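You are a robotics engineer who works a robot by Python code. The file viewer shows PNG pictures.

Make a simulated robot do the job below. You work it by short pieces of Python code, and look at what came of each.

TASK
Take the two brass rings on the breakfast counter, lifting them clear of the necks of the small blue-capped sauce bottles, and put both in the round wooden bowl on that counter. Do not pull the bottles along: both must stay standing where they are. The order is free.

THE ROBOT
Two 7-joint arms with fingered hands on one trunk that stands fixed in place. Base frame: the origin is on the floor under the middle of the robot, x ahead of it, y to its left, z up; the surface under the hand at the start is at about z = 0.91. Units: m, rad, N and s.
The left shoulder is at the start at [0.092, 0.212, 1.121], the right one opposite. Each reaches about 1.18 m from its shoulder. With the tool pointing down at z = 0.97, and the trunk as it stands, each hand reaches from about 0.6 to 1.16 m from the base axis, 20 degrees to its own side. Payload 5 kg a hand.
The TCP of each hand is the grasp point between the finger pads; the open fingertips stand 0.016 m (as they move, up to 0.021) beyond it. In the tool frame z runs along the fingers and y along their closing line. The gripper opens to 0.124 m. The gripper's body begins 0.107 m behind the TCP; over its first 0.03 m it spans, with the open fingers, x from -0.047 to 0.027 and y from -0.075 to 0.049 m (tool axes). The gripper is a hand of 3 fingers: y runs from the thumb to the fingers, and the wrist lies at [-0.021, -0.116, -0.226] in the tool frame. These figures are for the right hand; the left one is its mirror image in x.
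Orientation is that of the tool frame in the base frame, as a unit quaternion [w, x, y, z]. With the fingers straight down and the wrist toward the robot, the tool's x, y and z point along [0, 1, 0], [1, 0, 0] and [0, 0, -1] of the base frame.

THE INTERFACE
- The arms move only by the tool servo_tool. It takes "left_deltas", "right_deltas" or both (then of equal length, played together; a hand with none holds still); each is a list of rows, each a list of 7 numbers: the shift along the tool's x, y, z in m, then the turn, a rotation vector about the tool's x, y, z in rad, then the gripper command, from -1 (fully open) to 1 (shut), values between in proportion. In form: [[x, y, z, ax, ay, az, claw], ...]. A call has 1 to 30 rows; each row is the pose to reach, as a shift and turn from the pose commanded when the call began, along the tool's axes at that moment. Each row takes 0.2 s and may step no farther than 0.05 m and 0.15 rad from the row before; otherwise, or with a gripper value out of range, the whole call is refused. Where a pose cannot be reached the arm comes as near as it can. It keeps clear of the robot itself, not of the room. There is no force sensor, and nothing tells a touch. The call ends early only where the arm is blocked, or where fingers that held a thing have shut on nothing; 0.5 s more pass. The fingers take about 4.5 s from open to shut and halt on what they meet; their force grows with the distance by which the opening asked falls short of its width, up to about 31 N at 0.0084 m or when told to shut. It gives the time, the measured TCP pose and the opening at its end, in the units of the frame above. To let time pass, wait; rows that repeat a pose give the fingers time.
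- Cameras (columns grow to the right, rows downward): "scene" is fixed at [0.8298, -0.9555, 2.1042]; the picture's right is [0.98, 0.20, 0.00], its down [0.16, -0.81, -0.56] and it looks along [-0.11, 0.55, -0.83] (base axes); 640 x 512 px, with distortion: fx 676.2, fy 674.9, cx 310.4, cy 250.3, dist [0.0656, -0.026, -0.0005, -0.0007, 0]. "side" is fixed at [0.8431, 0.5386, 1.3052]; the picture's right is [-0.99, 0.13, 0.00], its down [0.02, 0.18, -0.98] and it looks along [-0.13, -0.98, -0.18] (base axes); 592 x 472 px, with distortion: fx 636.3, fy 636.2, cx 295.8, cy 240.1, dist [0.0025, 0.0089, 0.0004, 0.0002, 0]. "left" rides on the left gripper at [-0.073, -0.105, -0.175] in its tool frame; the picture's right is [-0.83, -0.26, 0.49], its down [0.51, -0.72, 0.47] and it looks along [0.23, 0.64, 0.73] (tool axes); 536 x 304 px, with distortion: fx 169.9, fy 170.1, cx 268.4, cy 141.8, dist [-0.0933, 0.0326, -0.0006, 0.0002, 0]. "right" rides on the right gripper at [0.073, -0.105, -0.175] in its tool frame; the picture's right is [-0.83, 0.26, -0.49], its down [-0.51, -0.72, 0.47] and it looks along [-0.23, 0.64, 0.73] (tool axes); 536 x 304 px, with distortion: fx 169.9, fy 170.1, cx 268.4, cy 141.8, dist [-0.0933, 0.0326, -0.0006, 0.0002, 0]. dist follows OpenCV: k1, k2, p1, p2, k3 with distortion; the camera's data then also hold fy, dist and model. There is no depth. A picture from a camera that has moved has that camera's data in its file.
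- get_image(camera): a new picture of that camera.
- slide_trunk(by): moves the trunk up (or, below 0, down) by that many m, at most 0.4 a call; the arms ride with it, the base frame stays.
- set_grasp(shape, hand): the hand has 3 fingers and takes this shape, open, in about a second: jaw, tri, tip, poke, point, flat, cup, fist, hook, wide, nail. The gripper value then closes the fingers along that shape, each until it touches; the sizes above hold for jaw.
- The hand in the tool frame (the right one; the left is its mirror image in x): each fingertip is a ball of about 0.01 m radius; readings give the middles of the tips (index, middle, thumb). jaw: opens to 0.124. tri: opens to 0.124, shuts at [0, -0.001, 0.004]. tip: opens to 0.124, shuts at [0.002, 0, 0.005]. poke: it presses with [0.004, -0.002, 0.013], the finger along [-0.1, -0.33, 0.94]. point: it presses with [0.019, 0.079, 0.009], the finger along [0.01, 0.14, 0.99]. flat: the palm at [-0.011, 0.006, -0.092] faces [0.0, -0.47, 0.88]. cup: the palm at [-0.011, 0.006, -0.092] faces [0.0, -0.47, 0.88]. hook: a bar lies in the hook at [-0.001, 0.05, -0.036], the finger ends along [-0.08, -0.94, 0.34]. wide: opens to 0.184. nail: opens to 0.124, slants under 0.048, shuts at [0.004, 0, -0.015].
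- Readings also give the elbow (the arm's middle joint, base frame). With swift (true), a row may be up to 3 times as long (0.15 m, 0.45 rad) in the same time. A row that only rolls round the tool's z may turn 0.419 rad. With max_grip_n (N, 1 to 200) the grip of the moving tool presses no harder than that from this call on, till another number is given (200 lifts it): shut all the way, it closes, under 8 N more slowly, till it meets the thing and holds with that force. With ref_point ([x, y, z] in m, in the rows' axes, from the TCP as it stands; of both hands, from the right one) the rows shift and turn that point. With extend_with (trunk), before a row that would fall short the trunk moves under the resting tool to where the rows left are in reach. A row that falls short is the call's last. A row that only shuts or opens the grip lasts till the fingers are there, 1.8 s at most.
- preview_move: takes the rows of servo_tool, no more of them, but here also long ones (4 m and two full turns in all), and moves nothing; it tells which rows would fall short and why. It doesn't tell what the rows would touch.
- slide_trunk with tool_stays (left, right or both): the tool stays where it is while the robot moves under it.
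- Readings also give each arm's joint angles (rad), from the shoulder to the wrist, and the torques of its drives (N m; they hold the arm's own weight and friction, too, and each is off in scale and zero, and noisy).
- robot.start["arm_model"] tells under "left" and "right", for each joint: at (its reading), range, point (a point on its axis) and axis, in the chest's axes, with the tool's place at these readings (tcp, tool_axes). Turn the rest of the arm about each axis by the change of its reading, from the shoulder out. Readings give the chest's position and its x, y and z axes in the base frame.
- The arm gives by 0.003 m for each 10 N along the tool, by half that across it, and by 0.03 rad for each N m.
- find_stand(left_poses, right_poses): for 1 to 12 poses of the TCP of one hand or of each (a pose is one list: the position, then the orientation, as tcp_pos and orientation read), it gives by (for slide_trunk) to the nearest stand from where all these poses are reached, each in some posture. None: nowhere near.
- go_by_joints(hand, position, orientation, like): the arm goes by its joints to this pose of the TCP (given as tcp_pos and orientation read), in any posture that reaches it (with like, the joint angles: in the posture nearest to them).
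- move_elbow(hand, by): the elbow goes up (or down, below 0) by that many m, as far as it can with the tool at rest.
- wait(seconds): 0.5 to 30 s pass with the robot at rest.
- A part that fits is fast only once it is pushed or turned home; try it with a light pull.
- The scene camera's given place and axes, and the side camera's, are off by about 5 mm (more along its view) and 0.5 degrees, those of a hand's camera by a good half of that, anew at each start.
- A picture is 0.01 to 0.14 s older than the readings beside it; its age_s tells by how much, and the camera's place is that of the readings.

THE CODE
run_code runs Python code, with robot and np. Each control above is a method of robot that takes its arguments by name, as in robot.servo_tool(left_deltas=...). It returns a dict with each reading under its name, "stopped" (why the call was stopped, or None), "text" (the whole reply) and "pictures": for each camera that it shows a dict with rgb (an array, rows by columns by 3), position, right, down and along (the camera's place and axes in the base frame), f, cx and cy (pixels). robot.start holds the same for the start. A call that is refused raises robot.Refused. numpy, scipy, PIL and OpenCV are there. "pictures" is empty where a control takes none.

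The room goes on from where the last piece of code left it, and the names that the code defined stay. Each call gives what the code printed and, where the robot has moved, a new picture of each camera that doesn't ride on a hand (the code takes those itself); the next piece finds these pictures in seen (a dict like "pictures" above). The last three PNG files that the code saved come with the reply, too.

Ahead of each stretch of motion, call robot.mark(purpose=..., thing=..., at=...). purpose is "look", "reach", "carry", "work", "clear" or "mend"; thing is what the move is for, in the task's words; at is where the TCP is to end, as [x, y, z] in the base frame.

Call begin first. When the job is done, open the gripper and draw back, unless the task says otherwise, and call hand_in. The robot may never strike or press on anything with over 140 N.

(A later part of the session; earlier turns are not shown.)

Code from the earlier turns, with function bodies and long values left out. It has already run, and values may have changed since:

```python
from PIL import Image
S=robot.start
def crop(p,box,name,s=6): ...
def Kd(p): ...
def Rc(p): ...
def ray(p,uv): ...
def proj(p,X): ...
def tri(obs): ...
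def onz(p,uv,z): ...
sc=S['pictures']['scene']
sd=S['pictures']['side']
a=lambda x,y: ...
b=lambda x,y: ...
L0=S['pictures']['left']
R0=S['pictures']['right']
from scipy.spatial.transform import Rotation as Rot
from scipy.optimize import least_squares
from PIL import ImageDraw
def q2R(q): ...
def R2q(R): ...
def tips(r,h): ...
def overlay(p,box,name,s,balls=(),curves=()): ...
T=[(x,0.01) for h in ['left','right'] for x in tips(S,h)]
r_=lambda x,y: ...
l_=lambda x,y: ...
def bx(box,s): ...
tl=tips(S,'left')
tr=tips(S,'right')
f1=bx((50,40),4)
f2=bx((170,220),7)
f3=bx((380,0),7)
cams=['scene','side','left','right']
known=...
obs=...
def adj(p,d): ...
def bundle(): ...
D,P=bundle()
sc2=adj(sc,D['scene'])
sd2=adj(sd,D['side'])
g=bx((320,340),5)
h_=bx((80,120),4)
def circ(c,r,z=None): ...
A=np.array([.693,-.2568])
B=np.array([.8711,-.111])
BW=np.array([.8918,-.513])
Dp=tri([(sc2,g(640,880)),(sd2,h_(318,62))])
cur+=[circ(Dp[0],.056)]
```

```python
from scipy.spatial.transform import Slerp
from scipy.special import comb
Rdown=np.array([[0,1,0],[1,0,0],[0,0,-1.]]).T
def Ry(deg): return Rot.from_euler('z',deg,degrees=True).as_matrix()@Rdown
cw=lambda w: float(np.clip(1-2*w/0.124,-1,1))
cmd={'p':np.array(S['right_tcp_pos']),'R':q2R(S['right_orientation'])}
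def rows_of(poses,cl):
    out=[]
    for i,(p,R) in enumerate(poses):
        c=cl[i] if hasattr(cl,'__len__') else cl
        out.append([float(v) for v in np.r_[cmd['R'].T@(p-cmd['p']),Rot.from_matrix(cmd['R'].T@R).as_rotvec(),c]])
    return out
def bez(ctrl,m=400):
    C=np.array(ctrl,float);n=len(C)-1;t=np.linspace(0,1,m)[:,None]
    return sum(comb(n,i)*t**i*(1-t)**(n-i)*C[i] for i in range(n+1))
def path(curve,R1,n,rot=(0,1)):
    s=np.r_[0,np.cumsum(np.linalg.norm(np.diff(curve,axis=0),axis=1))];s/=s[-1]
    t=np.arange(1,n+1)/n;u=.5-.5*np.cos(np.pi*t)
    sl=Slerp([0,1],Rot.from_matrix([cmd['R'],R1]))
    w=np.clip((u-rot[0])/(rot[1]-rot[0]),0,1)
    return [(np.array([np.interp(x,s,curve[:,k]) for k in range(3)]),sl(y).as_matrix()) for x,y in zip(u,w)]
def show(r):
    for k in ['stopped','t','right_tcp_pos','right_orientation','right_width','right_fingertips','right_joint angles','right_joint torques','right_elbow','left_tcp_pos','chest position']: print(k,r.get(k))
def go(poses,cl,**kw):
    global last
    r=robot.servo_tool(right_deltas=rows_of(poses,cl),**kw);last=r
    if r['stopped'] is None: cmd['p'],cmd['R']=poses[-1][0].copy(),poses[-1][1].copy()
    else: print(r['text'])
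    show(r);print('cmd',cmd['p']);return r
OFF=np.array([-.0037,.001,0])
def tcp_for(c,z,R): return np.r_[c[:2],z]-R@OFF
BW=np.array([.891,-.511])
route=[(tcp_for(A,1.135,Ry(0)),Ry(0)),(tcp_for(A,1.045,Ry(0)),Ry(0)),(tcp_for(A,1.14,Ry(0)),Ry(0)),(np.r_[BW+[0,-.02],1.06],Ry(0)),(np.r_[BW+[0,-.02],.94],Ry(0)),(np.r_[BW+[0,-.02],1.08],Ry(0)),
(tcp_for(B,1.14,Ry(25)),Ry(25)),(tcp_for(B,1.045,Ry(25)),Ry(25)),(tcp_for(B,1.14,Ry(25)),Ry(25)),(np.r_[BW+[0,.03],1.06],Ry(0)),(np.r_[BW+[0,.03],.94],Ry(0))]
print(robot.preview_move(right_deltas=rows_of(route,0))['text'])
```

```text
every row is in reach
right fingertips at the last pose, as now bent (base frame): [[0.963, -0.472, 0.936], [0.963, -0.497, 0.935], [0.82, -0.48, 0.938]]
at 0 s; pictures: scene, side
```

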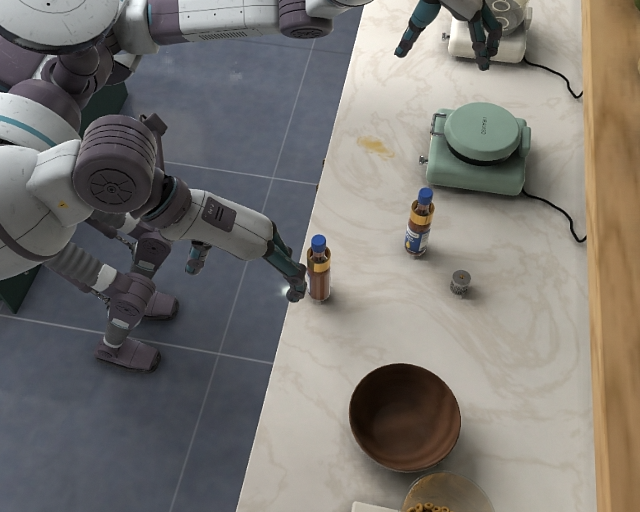

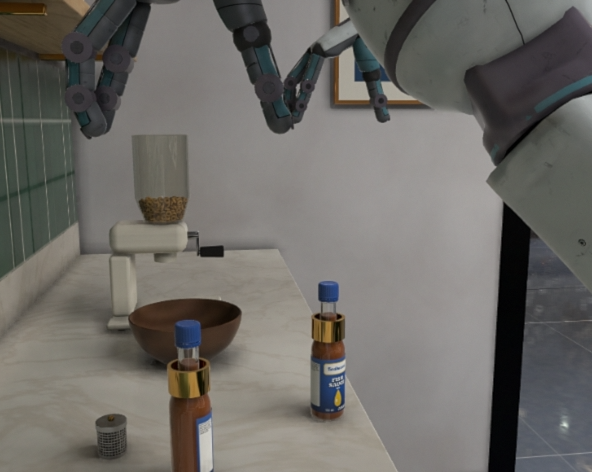

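```python
gA=tcp_for(A,1.045,Ry(0))
robot.mark(purpose='reach',thing='brass ring on the near sauce bottle',at=gA.tolist())
e=tcp_for(A,1.105,Ry(0))
ps=path(bez([cmd['p'],e+[0,-.03,.17],e+[0,0,.11],e]),Ry(0),13,rot=(0,.7))
r=go(ps,np.linspace(-1,cw(.068),11)[1:].tolist()+[cw(.068)]*3)
R1=robot.get_image(camera='right')['pictures']['right'];s1=robot.get_image(camera='side')['pictures']['side']
def bott(c): return [circ(c,.022,1.0523),circ(c,.022,1.0242),circ(c,.0135,1.098)]
T=[(x,.01) for x in tips(r,'right')]
overlay(adj(R1,D['right']),(170,90,350,280),'a.png',6,T,bott(A))
overlay(adj(s1,D['side']),(250,180,420,370),'b.png',6,T,bott(A))
```

```text
stopped None
t 3.0
right_tcp_pos [0.6916, -0.254, 1.1037]
right_orientation [0.0, 0.707, 0.707, 0.0]
right_width 0.0672
right_fingertips [[0.0088, 0.043, 0.0059], [-0.0154, 0.0446, 0.0053], [0.0, -0.0439, 0.0047]]
right_joint angles [0.253, 2.346, 0.508, 2.075, 1.667, -0.852, 1.026]
right_joint torques [26.16, 17.51, 13.91, -10.62, -1.01, 0.74, 0.01]
right_elbow [0.2407, -0.5458, 1.4344]
left_tcp_pos [0.8584, 0.0226, 1.309]
chest position [0.0752, -0.0004, 1.1341]
cmd [ 0.692  -0.2531  1.105 ]
at 3 s; pictures: scene, side, a.png, b.png
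```

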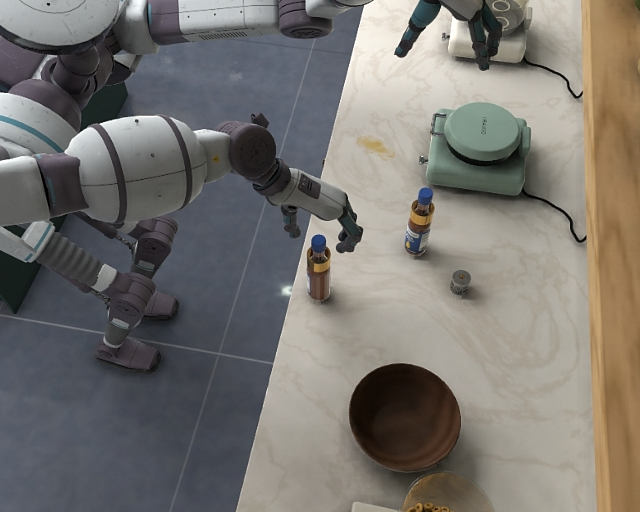

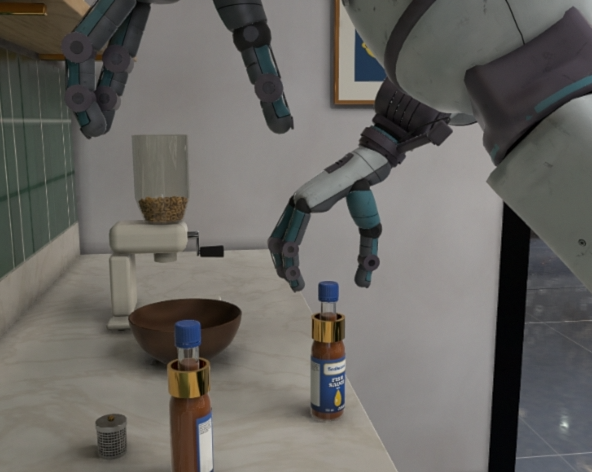

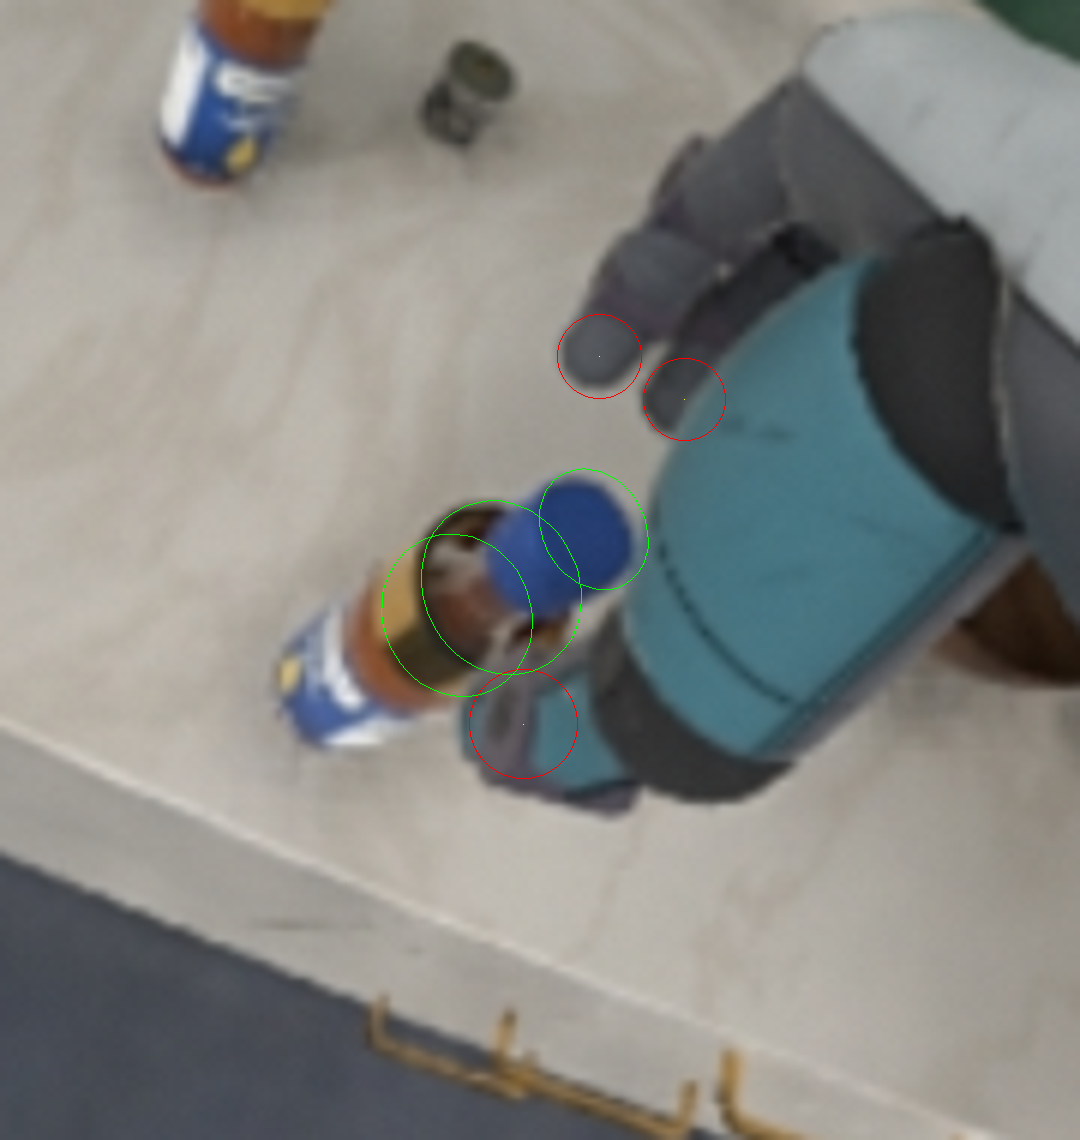

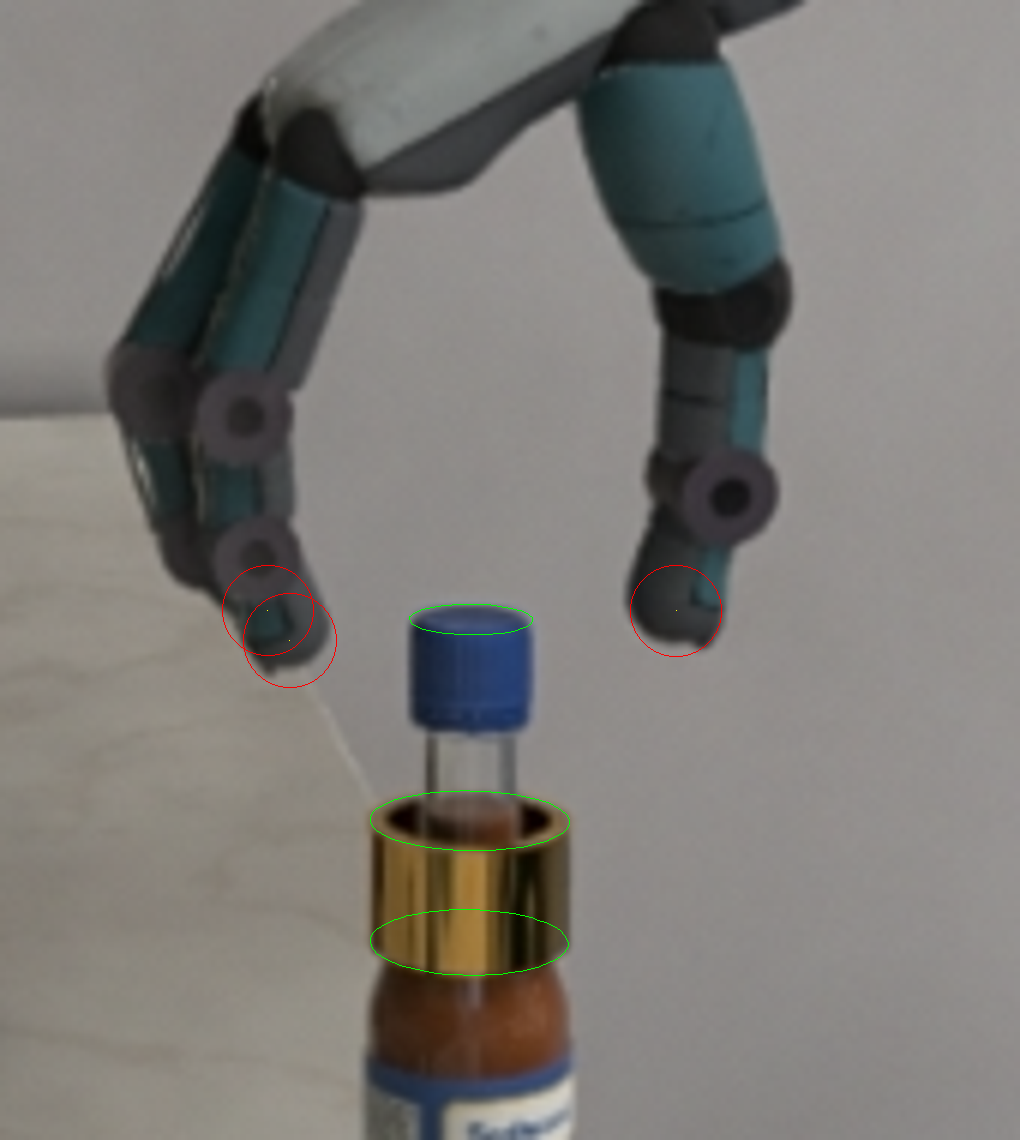

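```python
c1=seen['scene'];tr1=tips(r,'right')
fa=bx((170,90),6);fb=bx((250,180),6)
known+=[('side',sd,tr1[0],fb(287,627)),('side',sd,tr1[2],fb(671,599)),('right',R1,tr1[0],fa(598,351))]
obs+=[('right',R1,'A',fa(583,533))]
crop(R1,(170,40,280,130),'a.png',9)
overlay(adj(c1,D['scene']),(270,195,380,310),'b.png',9,T,bott(A))
D,P=bundle()
```

```text
[ 0.1 -0.7 -0.   0.6  0.5 -0.9 -0.1  0.4 -1.3 -1.  -0.6 -1.   1.3  0.3
  0.3 -0.4 -0.   1.1  0.1  0.9 -0.2  1.2  0.1  0.2  0.5  0.2 -0.3  0.8
 -0.6  1.2 -0.1 -0.  -0.3 -1.4 -0.2  0.1  0.2 -1.  -0.4 -0.1  0.8  1.6
  0.3  0.5  0.4 -0.8 -0.3  0.2  0.9  0.1  1.3 -0.4  0.4 -0.1 -1.   0.9
 -0.4 -0.3  0.2  1.3 -0.4  1.  -0.4 -0.7  1.4  0.2 -0.6  0.9 -0.3  0.6]
{'scene': array([-0.0013,  0.0009,  0.006 ,  0.0007,  0.009 , -0.0025]), 'side': array([ 0.0014, -0.0006, -0.0069,  0.0065, -0.0026, -0.0023]), 'left': array([ 0.0004,  0.0028, -0.0015,  0.0039, -0.0016, -0.0026]), 'right': array([ 0.003 ,  0.0005, -0.0021,  0.0035, -0.0012,  0.0023])}
{'A': array([ 0.692 , -0.2559,  1.0966]), 'B': array([ 0.8707, -0.1101,  1.0966]), 'T': array([ 0.9692, -0.1919,  0.9564])}
[0.0006 0.0008 0.0007 0.0006 0.001  0.0007 0.0009 0.0012 0.0011]
at 3 s; pictures: a.png, b.png
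```

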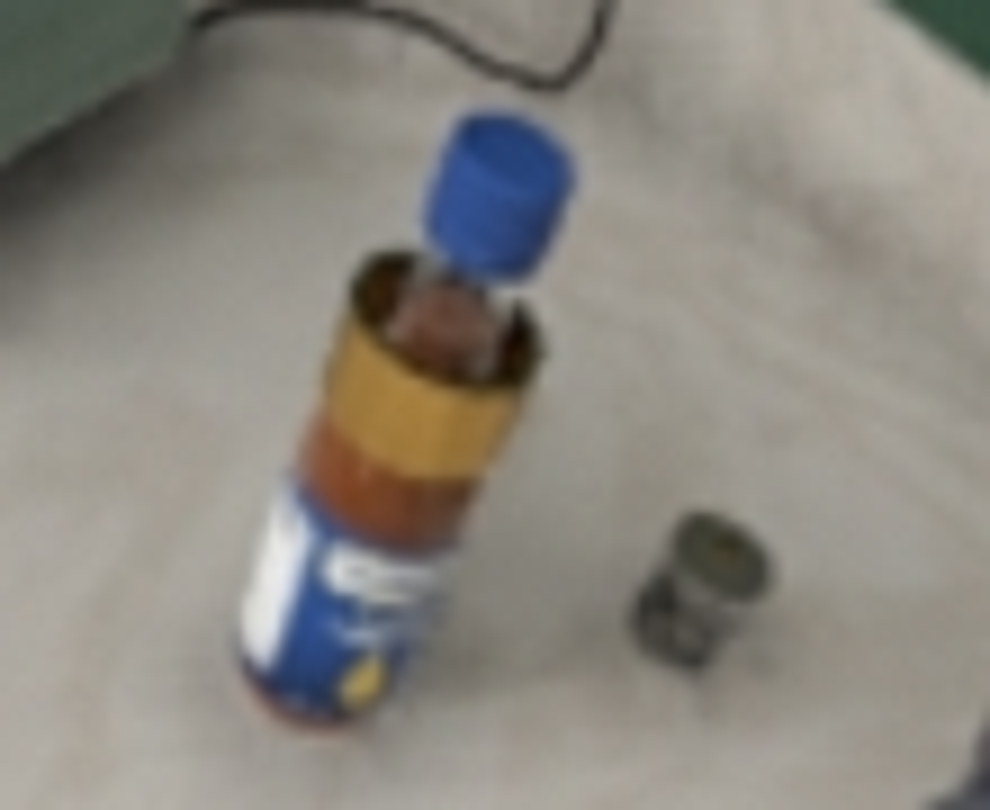

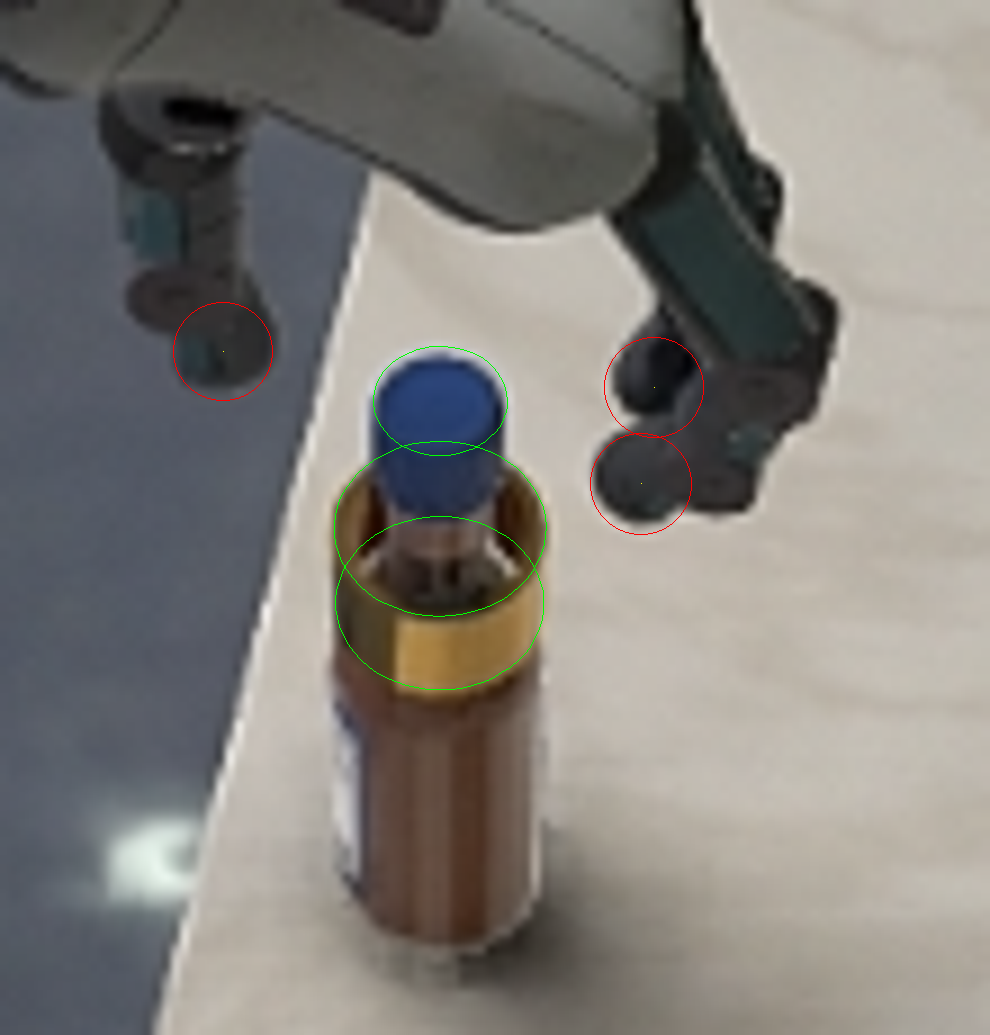

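```python
fc=bx((170,40),9)
obs+=[('right',R1,'B',fc(511,155)),('right',R1,'T',fc(727,548))]
A=np.array([.692,-.2563])
def bott(c,dz=0): return [circ(c,.022,1.0503+dz),circ(c,.022,1.0222+dz),circ(c,.0135,1.096)]
e=np.array([.6914,-.2523,1.045])
r=go(path(bez([cmd['p'],e]),Ry(0),6),np.linspace(cw(.068),cw(.058),7)[1:].tolist())
r=go([(e,Ry(0))],1.0,max_grip_n=10)
def views(c,dz=0,sbox=(250,230,420,430)):
    global Rn,sn
    Rn=robot.get_image(camera='right')['pictures']['right'];rr=robot.get_image(camera='side');sn=rr['pictures']['side']
    T=[(x,.009) for x in tips(last,'right')]
    overlay(adj(Rn,D['right']),(190,110,330,250),'a.png',7,T,bott(c,dz))
    overlay(adj(sn,D['side']),sbox,'b.png',5,T,bott(c,dz))
    print(rr.get('right_width'),rr.get('right_fingertips'))
views(A)
```

```text
stopped None
t 4.7
right_tcp_pos [0.6921, -0.2532, 1.0438]
right_orientation [0.0, 0.707, 0.707, 0.0]
right_width 0.0584
right_fingertips [[0.0091, 0.04, 0.0044], [-0.0163, 0.0394, 0.005], [0.0001, -0.0402, 0.0049]]
right_joint angles [0.173, 2.327, 0.487, 2.128, 1.504, -0.803, 1.152]
right_joint torques [25.93, 17.62, 13.38, -10.41, -0.7, 0.62, 0.0]
right_elbow [0.2633, -0.5486, 1.4184]
left_tcp_pos [0.8577, 0.0224, 1.3085]
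chest position [0.0757, 0.0001, 1.1331]
cmd [ 0.6914 -0.2523  1.045 ]
stopped None
t 6.6
right_tcp_pos [0.692, -0.2531, 1.0437]
right_orientation [0.0, 0.707, 0.707, 0.0]
right_width 0.0308
right_fingertips [[0.0091, 0.0221, 0.0051], [-0.0166, 0.0253, 0.0049], [0.0009, -0.027, 0.0027]]
right_joint angles [0.173, 2.327, 0.487, 2.129, 1.504, -0.803, 1.154]
right_joint torques [27.09, 15.38, 13.83, -9.7, -0.82, 0.48, 0.11]
right_elbow [0.2633, -0.5486, 1.4184]
left_tcp_pos [0.8578, 0.022, 1.3085]
chest position [0.0758, -0.0002, 1.1331]
cmd [ 0.6914 -0.2523  1.045 ]
None None
at 7 s; pictures: scene, side, a.png, b.png
```

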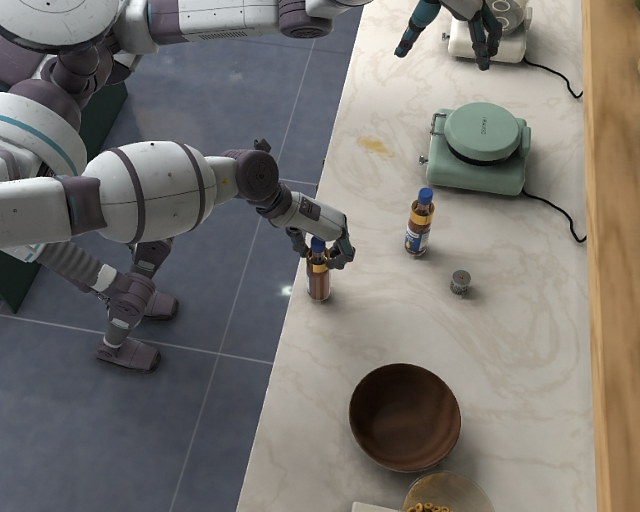

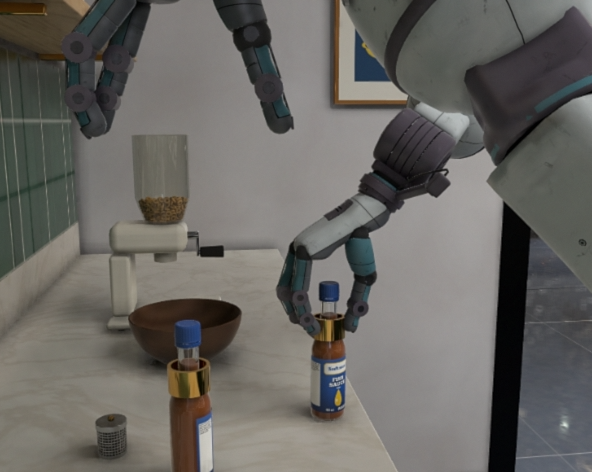

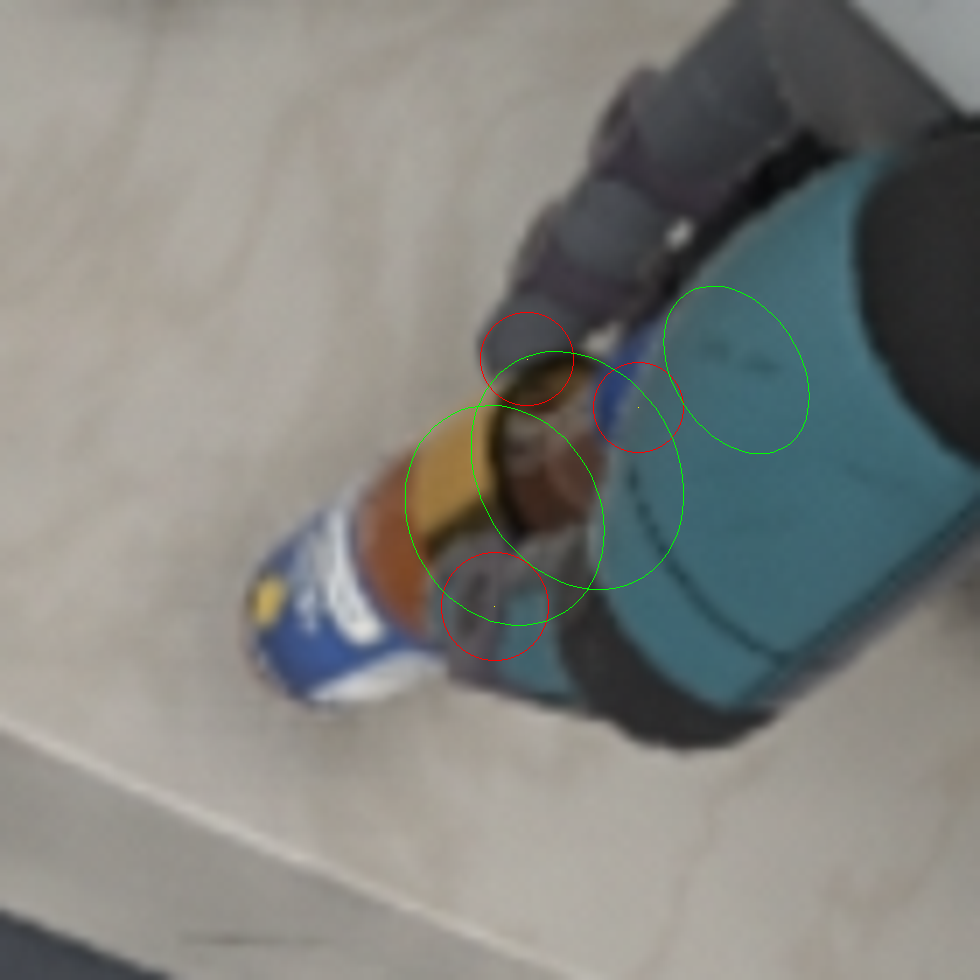

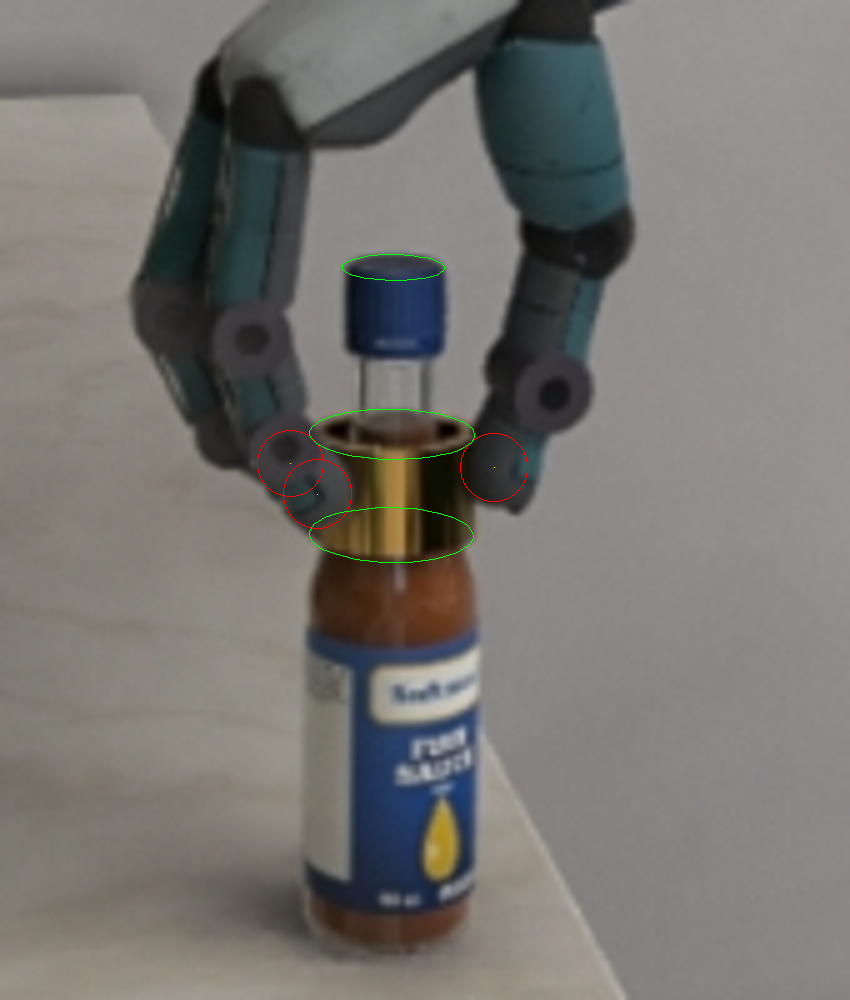

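```python
def ring(c,tilt):
    R=Rot.from_rotvec(np.r_[tilt,0]).as_matrix()
    return [np.array(c)+circ([0,0],rr,z)@R.T for rr,z in((.022,.014),(.022,-.014),(.0185,.014))]
cu=ring([.692,-.2578,1.0365],[.10,0])+[circ(A,.0135,1.096)]
overlay(adj(Rn,D['right']),(230,140,310,220),'a.png',12,(),cu)
overlay(adj(sn,D['side']),(290,270,370,360),'b.png',11,(),cu)
overlay(adj(seen['scene'],D['scene']),(290,220,350,310),'c.png',11,(),cu)
```

```text
at 7 s; pictures: a.png, b.png, c.png
```

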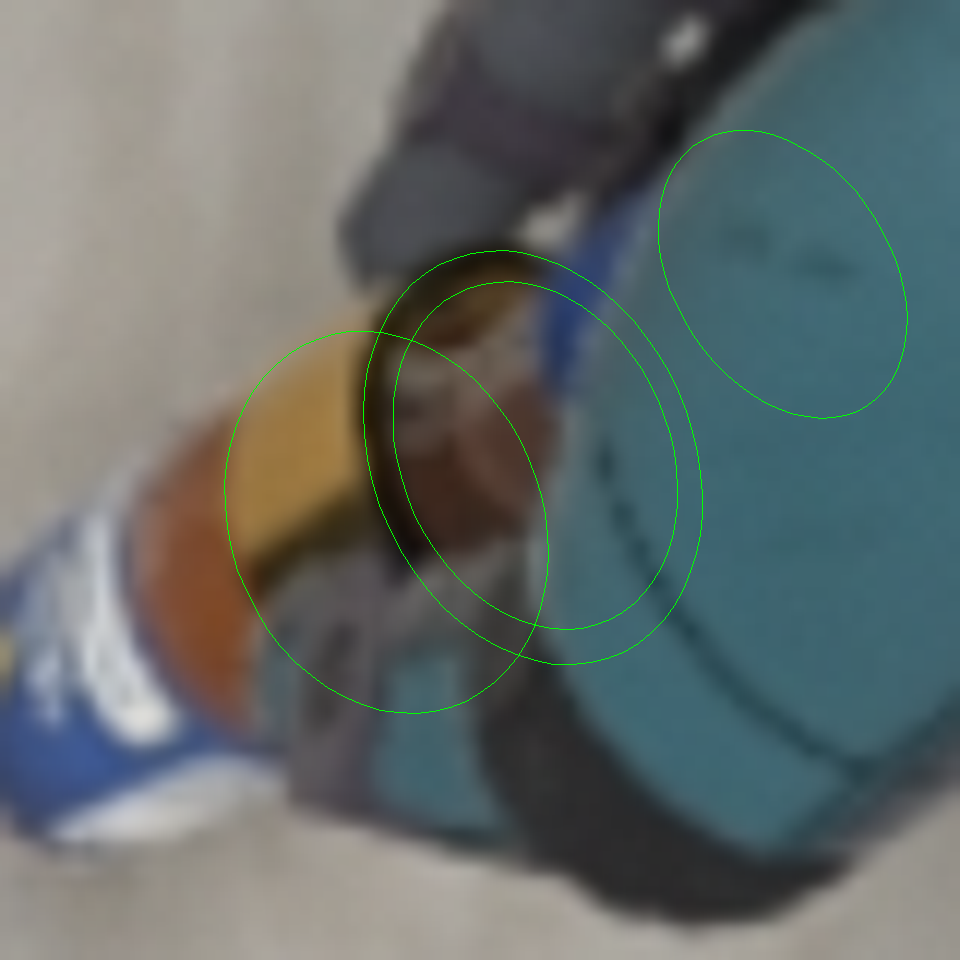

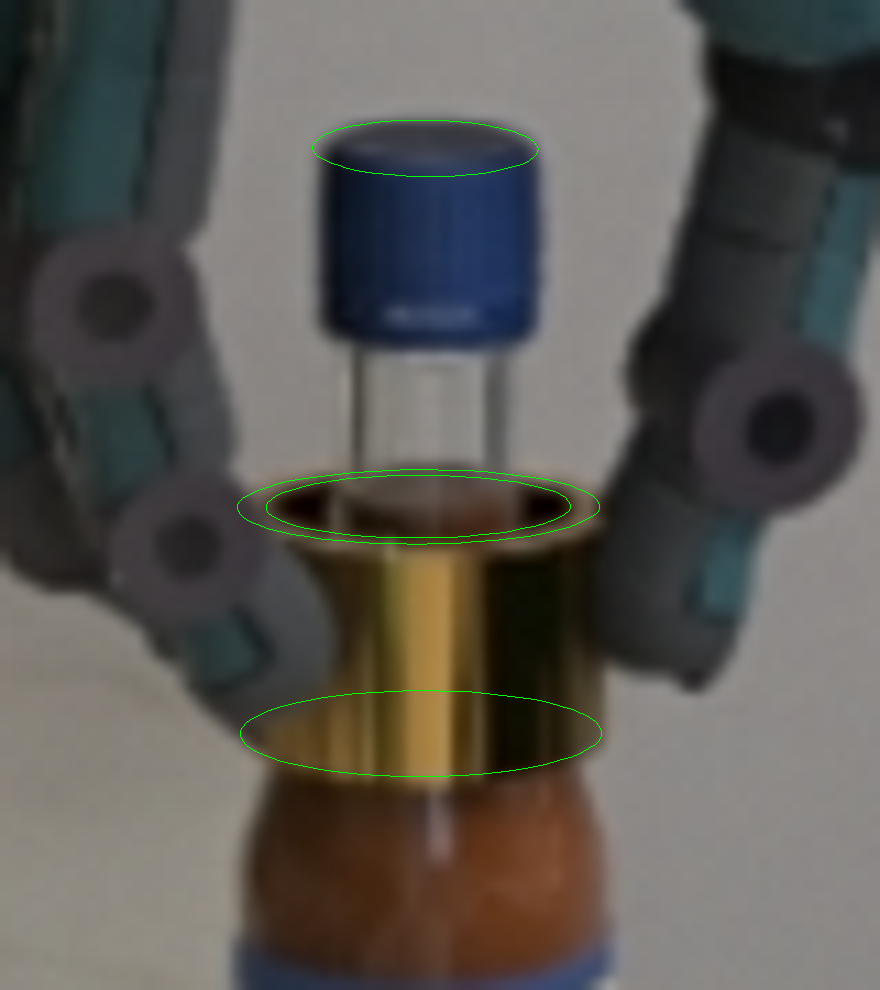

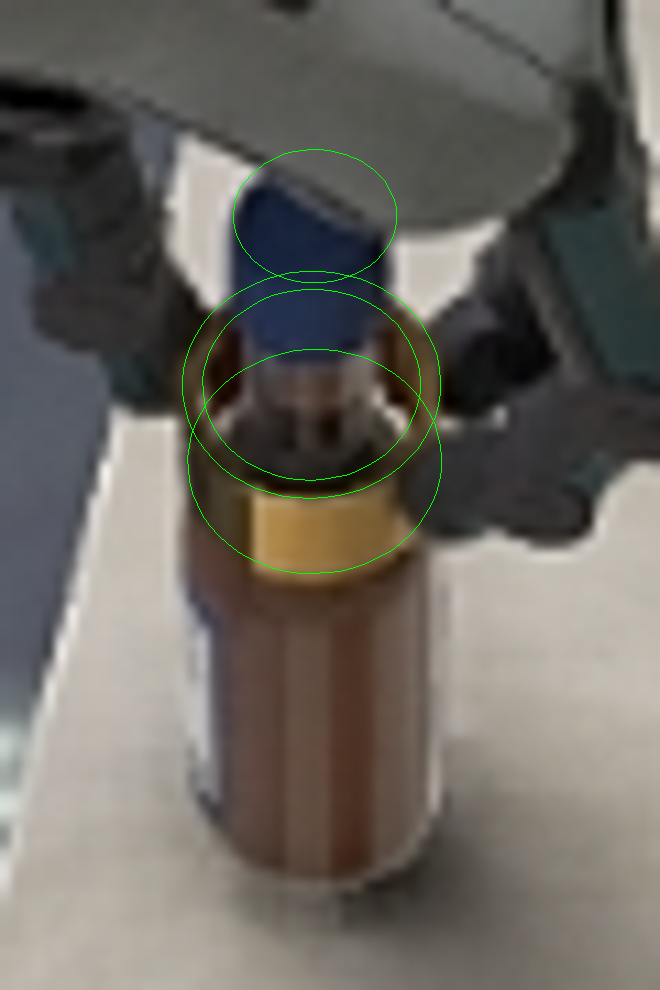

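```python
robot.mark(purpose='carry',thing='brass ring, up clear of the near bottle neck',at=[.6917,-.2513,1.145])
e=np.array([.6917,-.2513,1.065])
r=go(path(bez([cmd['p'],e]),Ry(0),4),1.0)
Rn=robot.get_image(camera='right')['pictures']['right'];sn=robot.get_image(camera='side')['pictures']['side'];cn=robot.get_image(camera='scene')['pictures']['scene']
cu=ring([.6917,-.2563,1.056],[.06,0])+[circ(A,.0135,1.096)]
overlay(adj(Rn,D['right']),(230,140,310,220),'a.png',11,(),cu)
overlay(adj(sn,D['side']),(290,270,370,360),'b.png',10,(),cu)
overlay(adj(cn,D['scene']),(290,220,350,310),'c.png',10,(),cu)
```

```text
stopped None
t 7.9
right_tcp_pos [0.6912, -0.2515, 1.0652]
right_orientation [0.0, 0.708, 0.706, 0.0]
right_width 0.0299
right_fingertips [[0.0091, 0.0221, 0.0051], [-0.0166, 0.0253, 0.0049], [-0.0001, -0.0278, 0.004]]
right_joint angles [0.199, 2.327, 0.503, 2.114, 1.559, -0.827, 1.112]
right_joint torques [26.96, 16.45, 15.04, -10.66, -0.65, 0.69, 0.02]
right_elbow [0.2555, -0.5473, 1.4239]
left_tcp_pos [0.8578, 0.022, 1.3085]
chest position [0.0758, -0.0002, 1.1331]
cmd [ 0.6917 -0.2513  1.065 ]
at 8 s; pictures: scene, side, a.png, b.png, c.png
```

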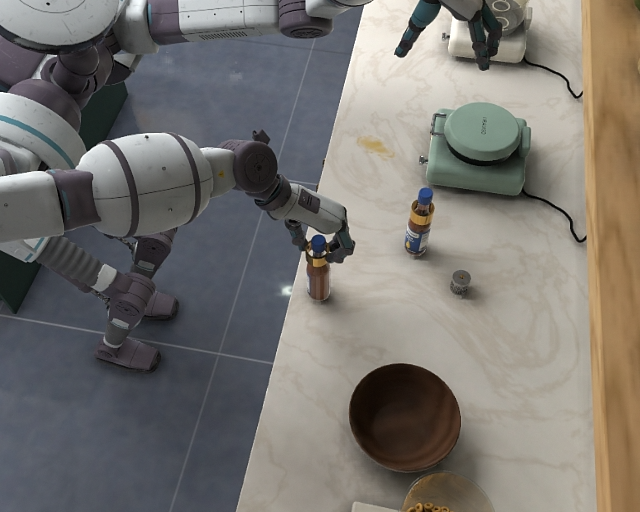

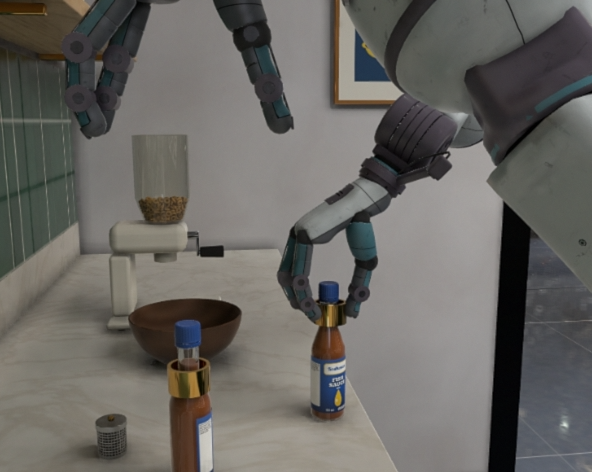

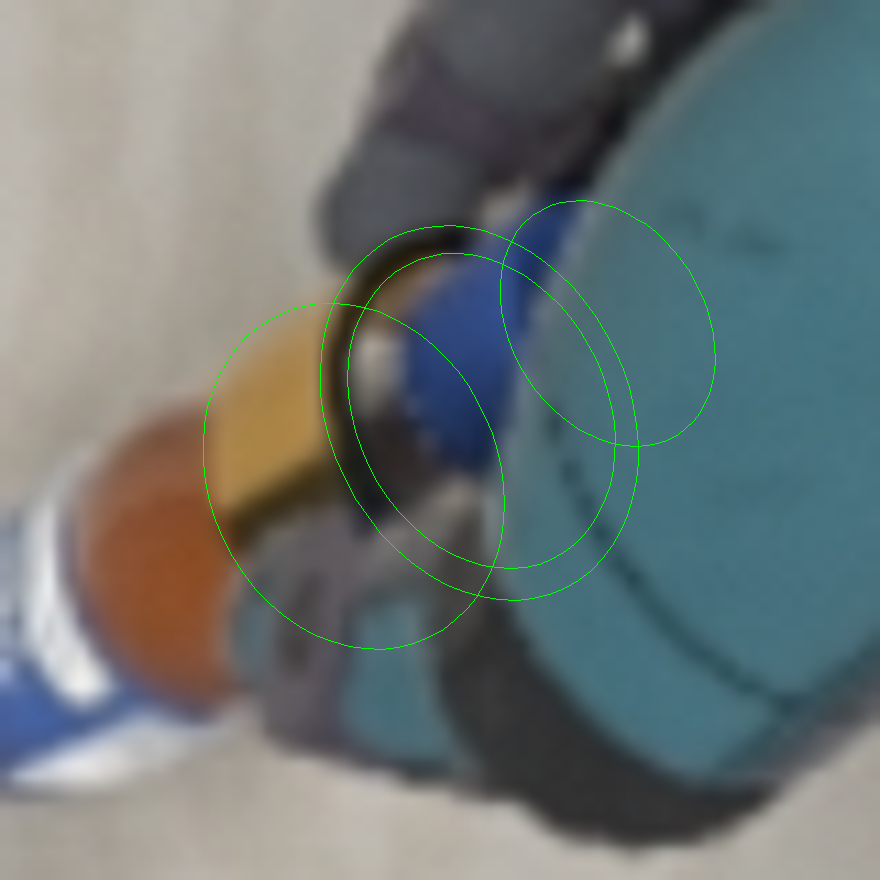

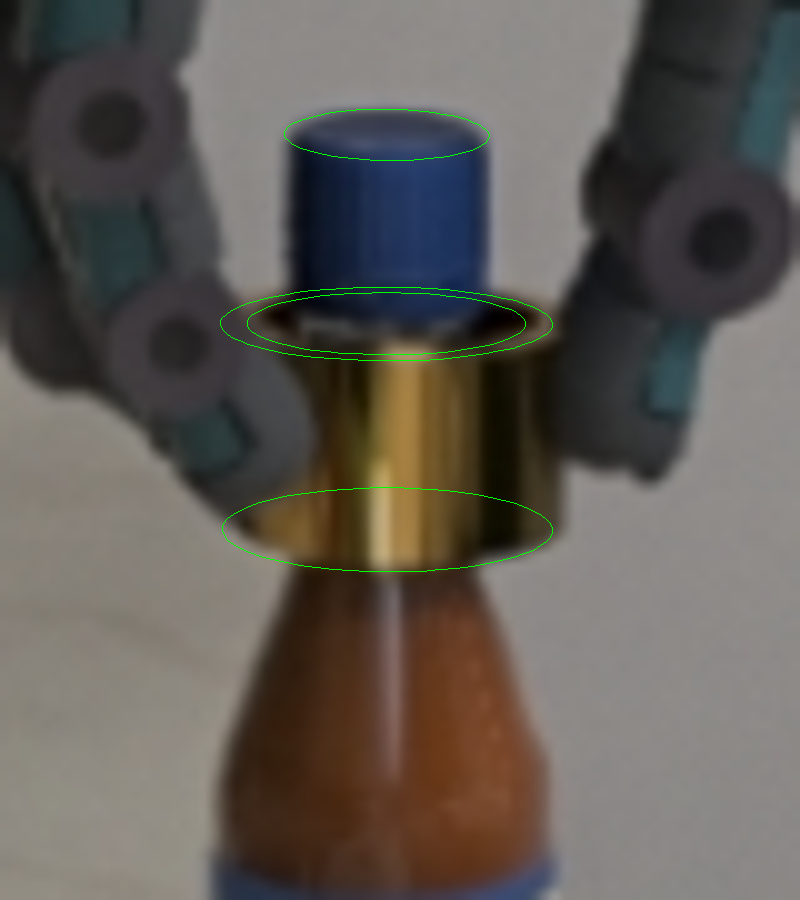

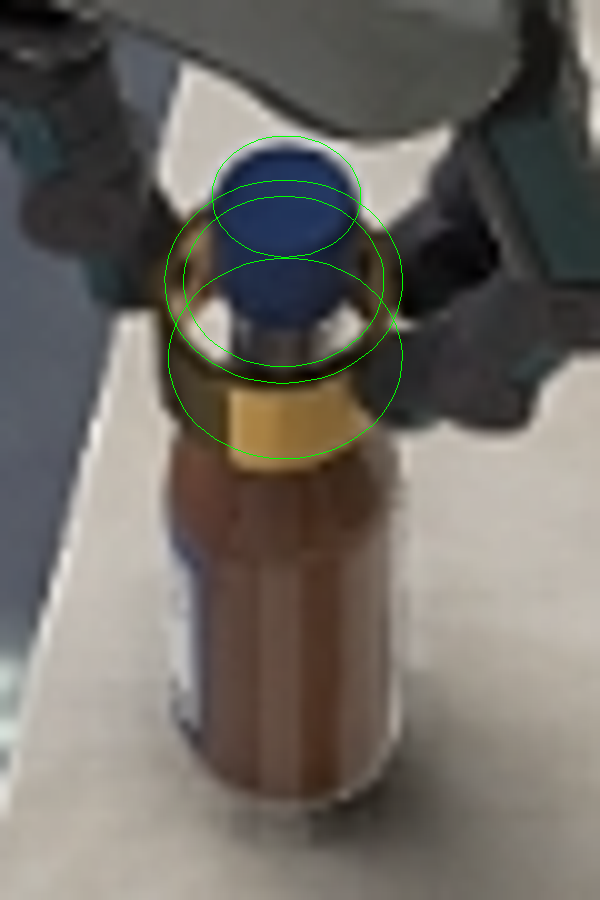

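```python
e=np.array([.6929,-.2508,1.145])
r=go(path(np.vstack([bez([cmd['p'],[e[0],e[1],1.072]],40),bez([[e[0],e[1],1.0721],e])]),Ry(0),10),1.0)
Rn=robot.get_image(camera='right')['pictures']['right'];sn=robot.get_image(camera='side')['pictures']['side'];cn=robot.get_image(camera='scene')['pictures']['scene']
cu=ring([.692,-.2563,1.136],[.12,0])+[circ(A,.0135,1.096),circ(A,.021,.908)]
overlay(adj(sn,D['side']),(270,220,390,430),'a.png',5,(),cu)
D,P=bundle()
cu=[circ([.890,-.510],.094,.986),circ([.890,-.510],.05,.915),circ([.890,-.510],.05,.907)]
cb=dict(cn);cb['rgb']=(255*(cn['rgb']/255.)**.55).astype(np.uint8)
sb=dict(sn);sb['rgb']=(255*(sn['rgb']/255.)**.55).astype(np.uint8)
overlay(adj(cb,D['scene']),(340,355,470,480),'b.png',7,(),cu[:2])
overlay(adj(sb,D['side']),(120,285,260,385),'c.png',8,(),cu)
```

```text
stopped None
t 10.2
right_tcp_pos [0.694, -0.2492, 1.1436]
right_orientation [0.0, 0.707, 0.707, 0.0]
right_width 0.0308
right_fingertips [[0.0091, 0.0221, 0.0051], [-0.0166, 0.0253, 0.0049], [-0.0005, -0.0276, 0.0035]]
right_joint angles [0.264, 2.339, 0.571, 2.026, 1.738, -0.922, 0.962]
right_joint torques [25.16, 17.67, 13.31, -10.71, -1.01, 0.64, 0.17]
right_elbow [0.2339, -0.5421, 1.4406]
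left_tcp_pos [0.858, 0.022, 1.3084]
chest position [0.0759, -0.0002, 1.1331]
cmd [ 0.6929 -0.2508  1.145 ]
[ 0.2 -0.6  0.   0.6  0.5 -1.  -0.1  0.2 -1.3 -1.  -0.5 -0.9  1.3  0.
  0.4 -0.4 -0.1  1.1  0.   0.9 -0.5  1.5  0.2 -0.   0.3 -0.1  0.1  0.9
 -0.8  1.2  0.2  0.4 -0.2 -0.6 -0.2  0.2  0.2 -0.7 -0.4 -0.2  0.6  2.2
  0.4  0.5  0.  -0.6  0.6 -1.2 -0.3 -0.6 -0.2  0.1  0.8  0.1  1.4 -0.4
  0.4 -0.1 -1.   0.9 -0.3 -0.2  0.2  1.3 -0.5  1.  -0.5 -0.7  1.2 -0.
 -1.1  1.  -1.1  1. ]
{'scene': array([-0.0008,  0.0006,  0.0057,  0.001 ,  0.0095, -0.0031]), 'side': array([ 0.0017, -0.0005, -0.007 ,  0.0064, -0.0024, -0.0015]), 'left': array([ 0.0004,  0.0029, -0.0018,  0.0039, -0.0019, -0.0027]), 'right': array([ 0.0027, -0.0001, -0.0042,  0.0037, -0.0041,  0.0039])}
{'A': array([ 0.692 , -0.256 ,  1.0968]), 'B': array([ 0.8705, -0.1102,  1.0962]), 'T': array([ 0.9691, -0.1923,  0.956 ])}
[0.0006 0.0008 0.0007 0.0006 0.0009 0.0007 0.0009 0.0011 0.0011]
at 10 s; pictures: scene, side, a.png, b.png, c.png
```

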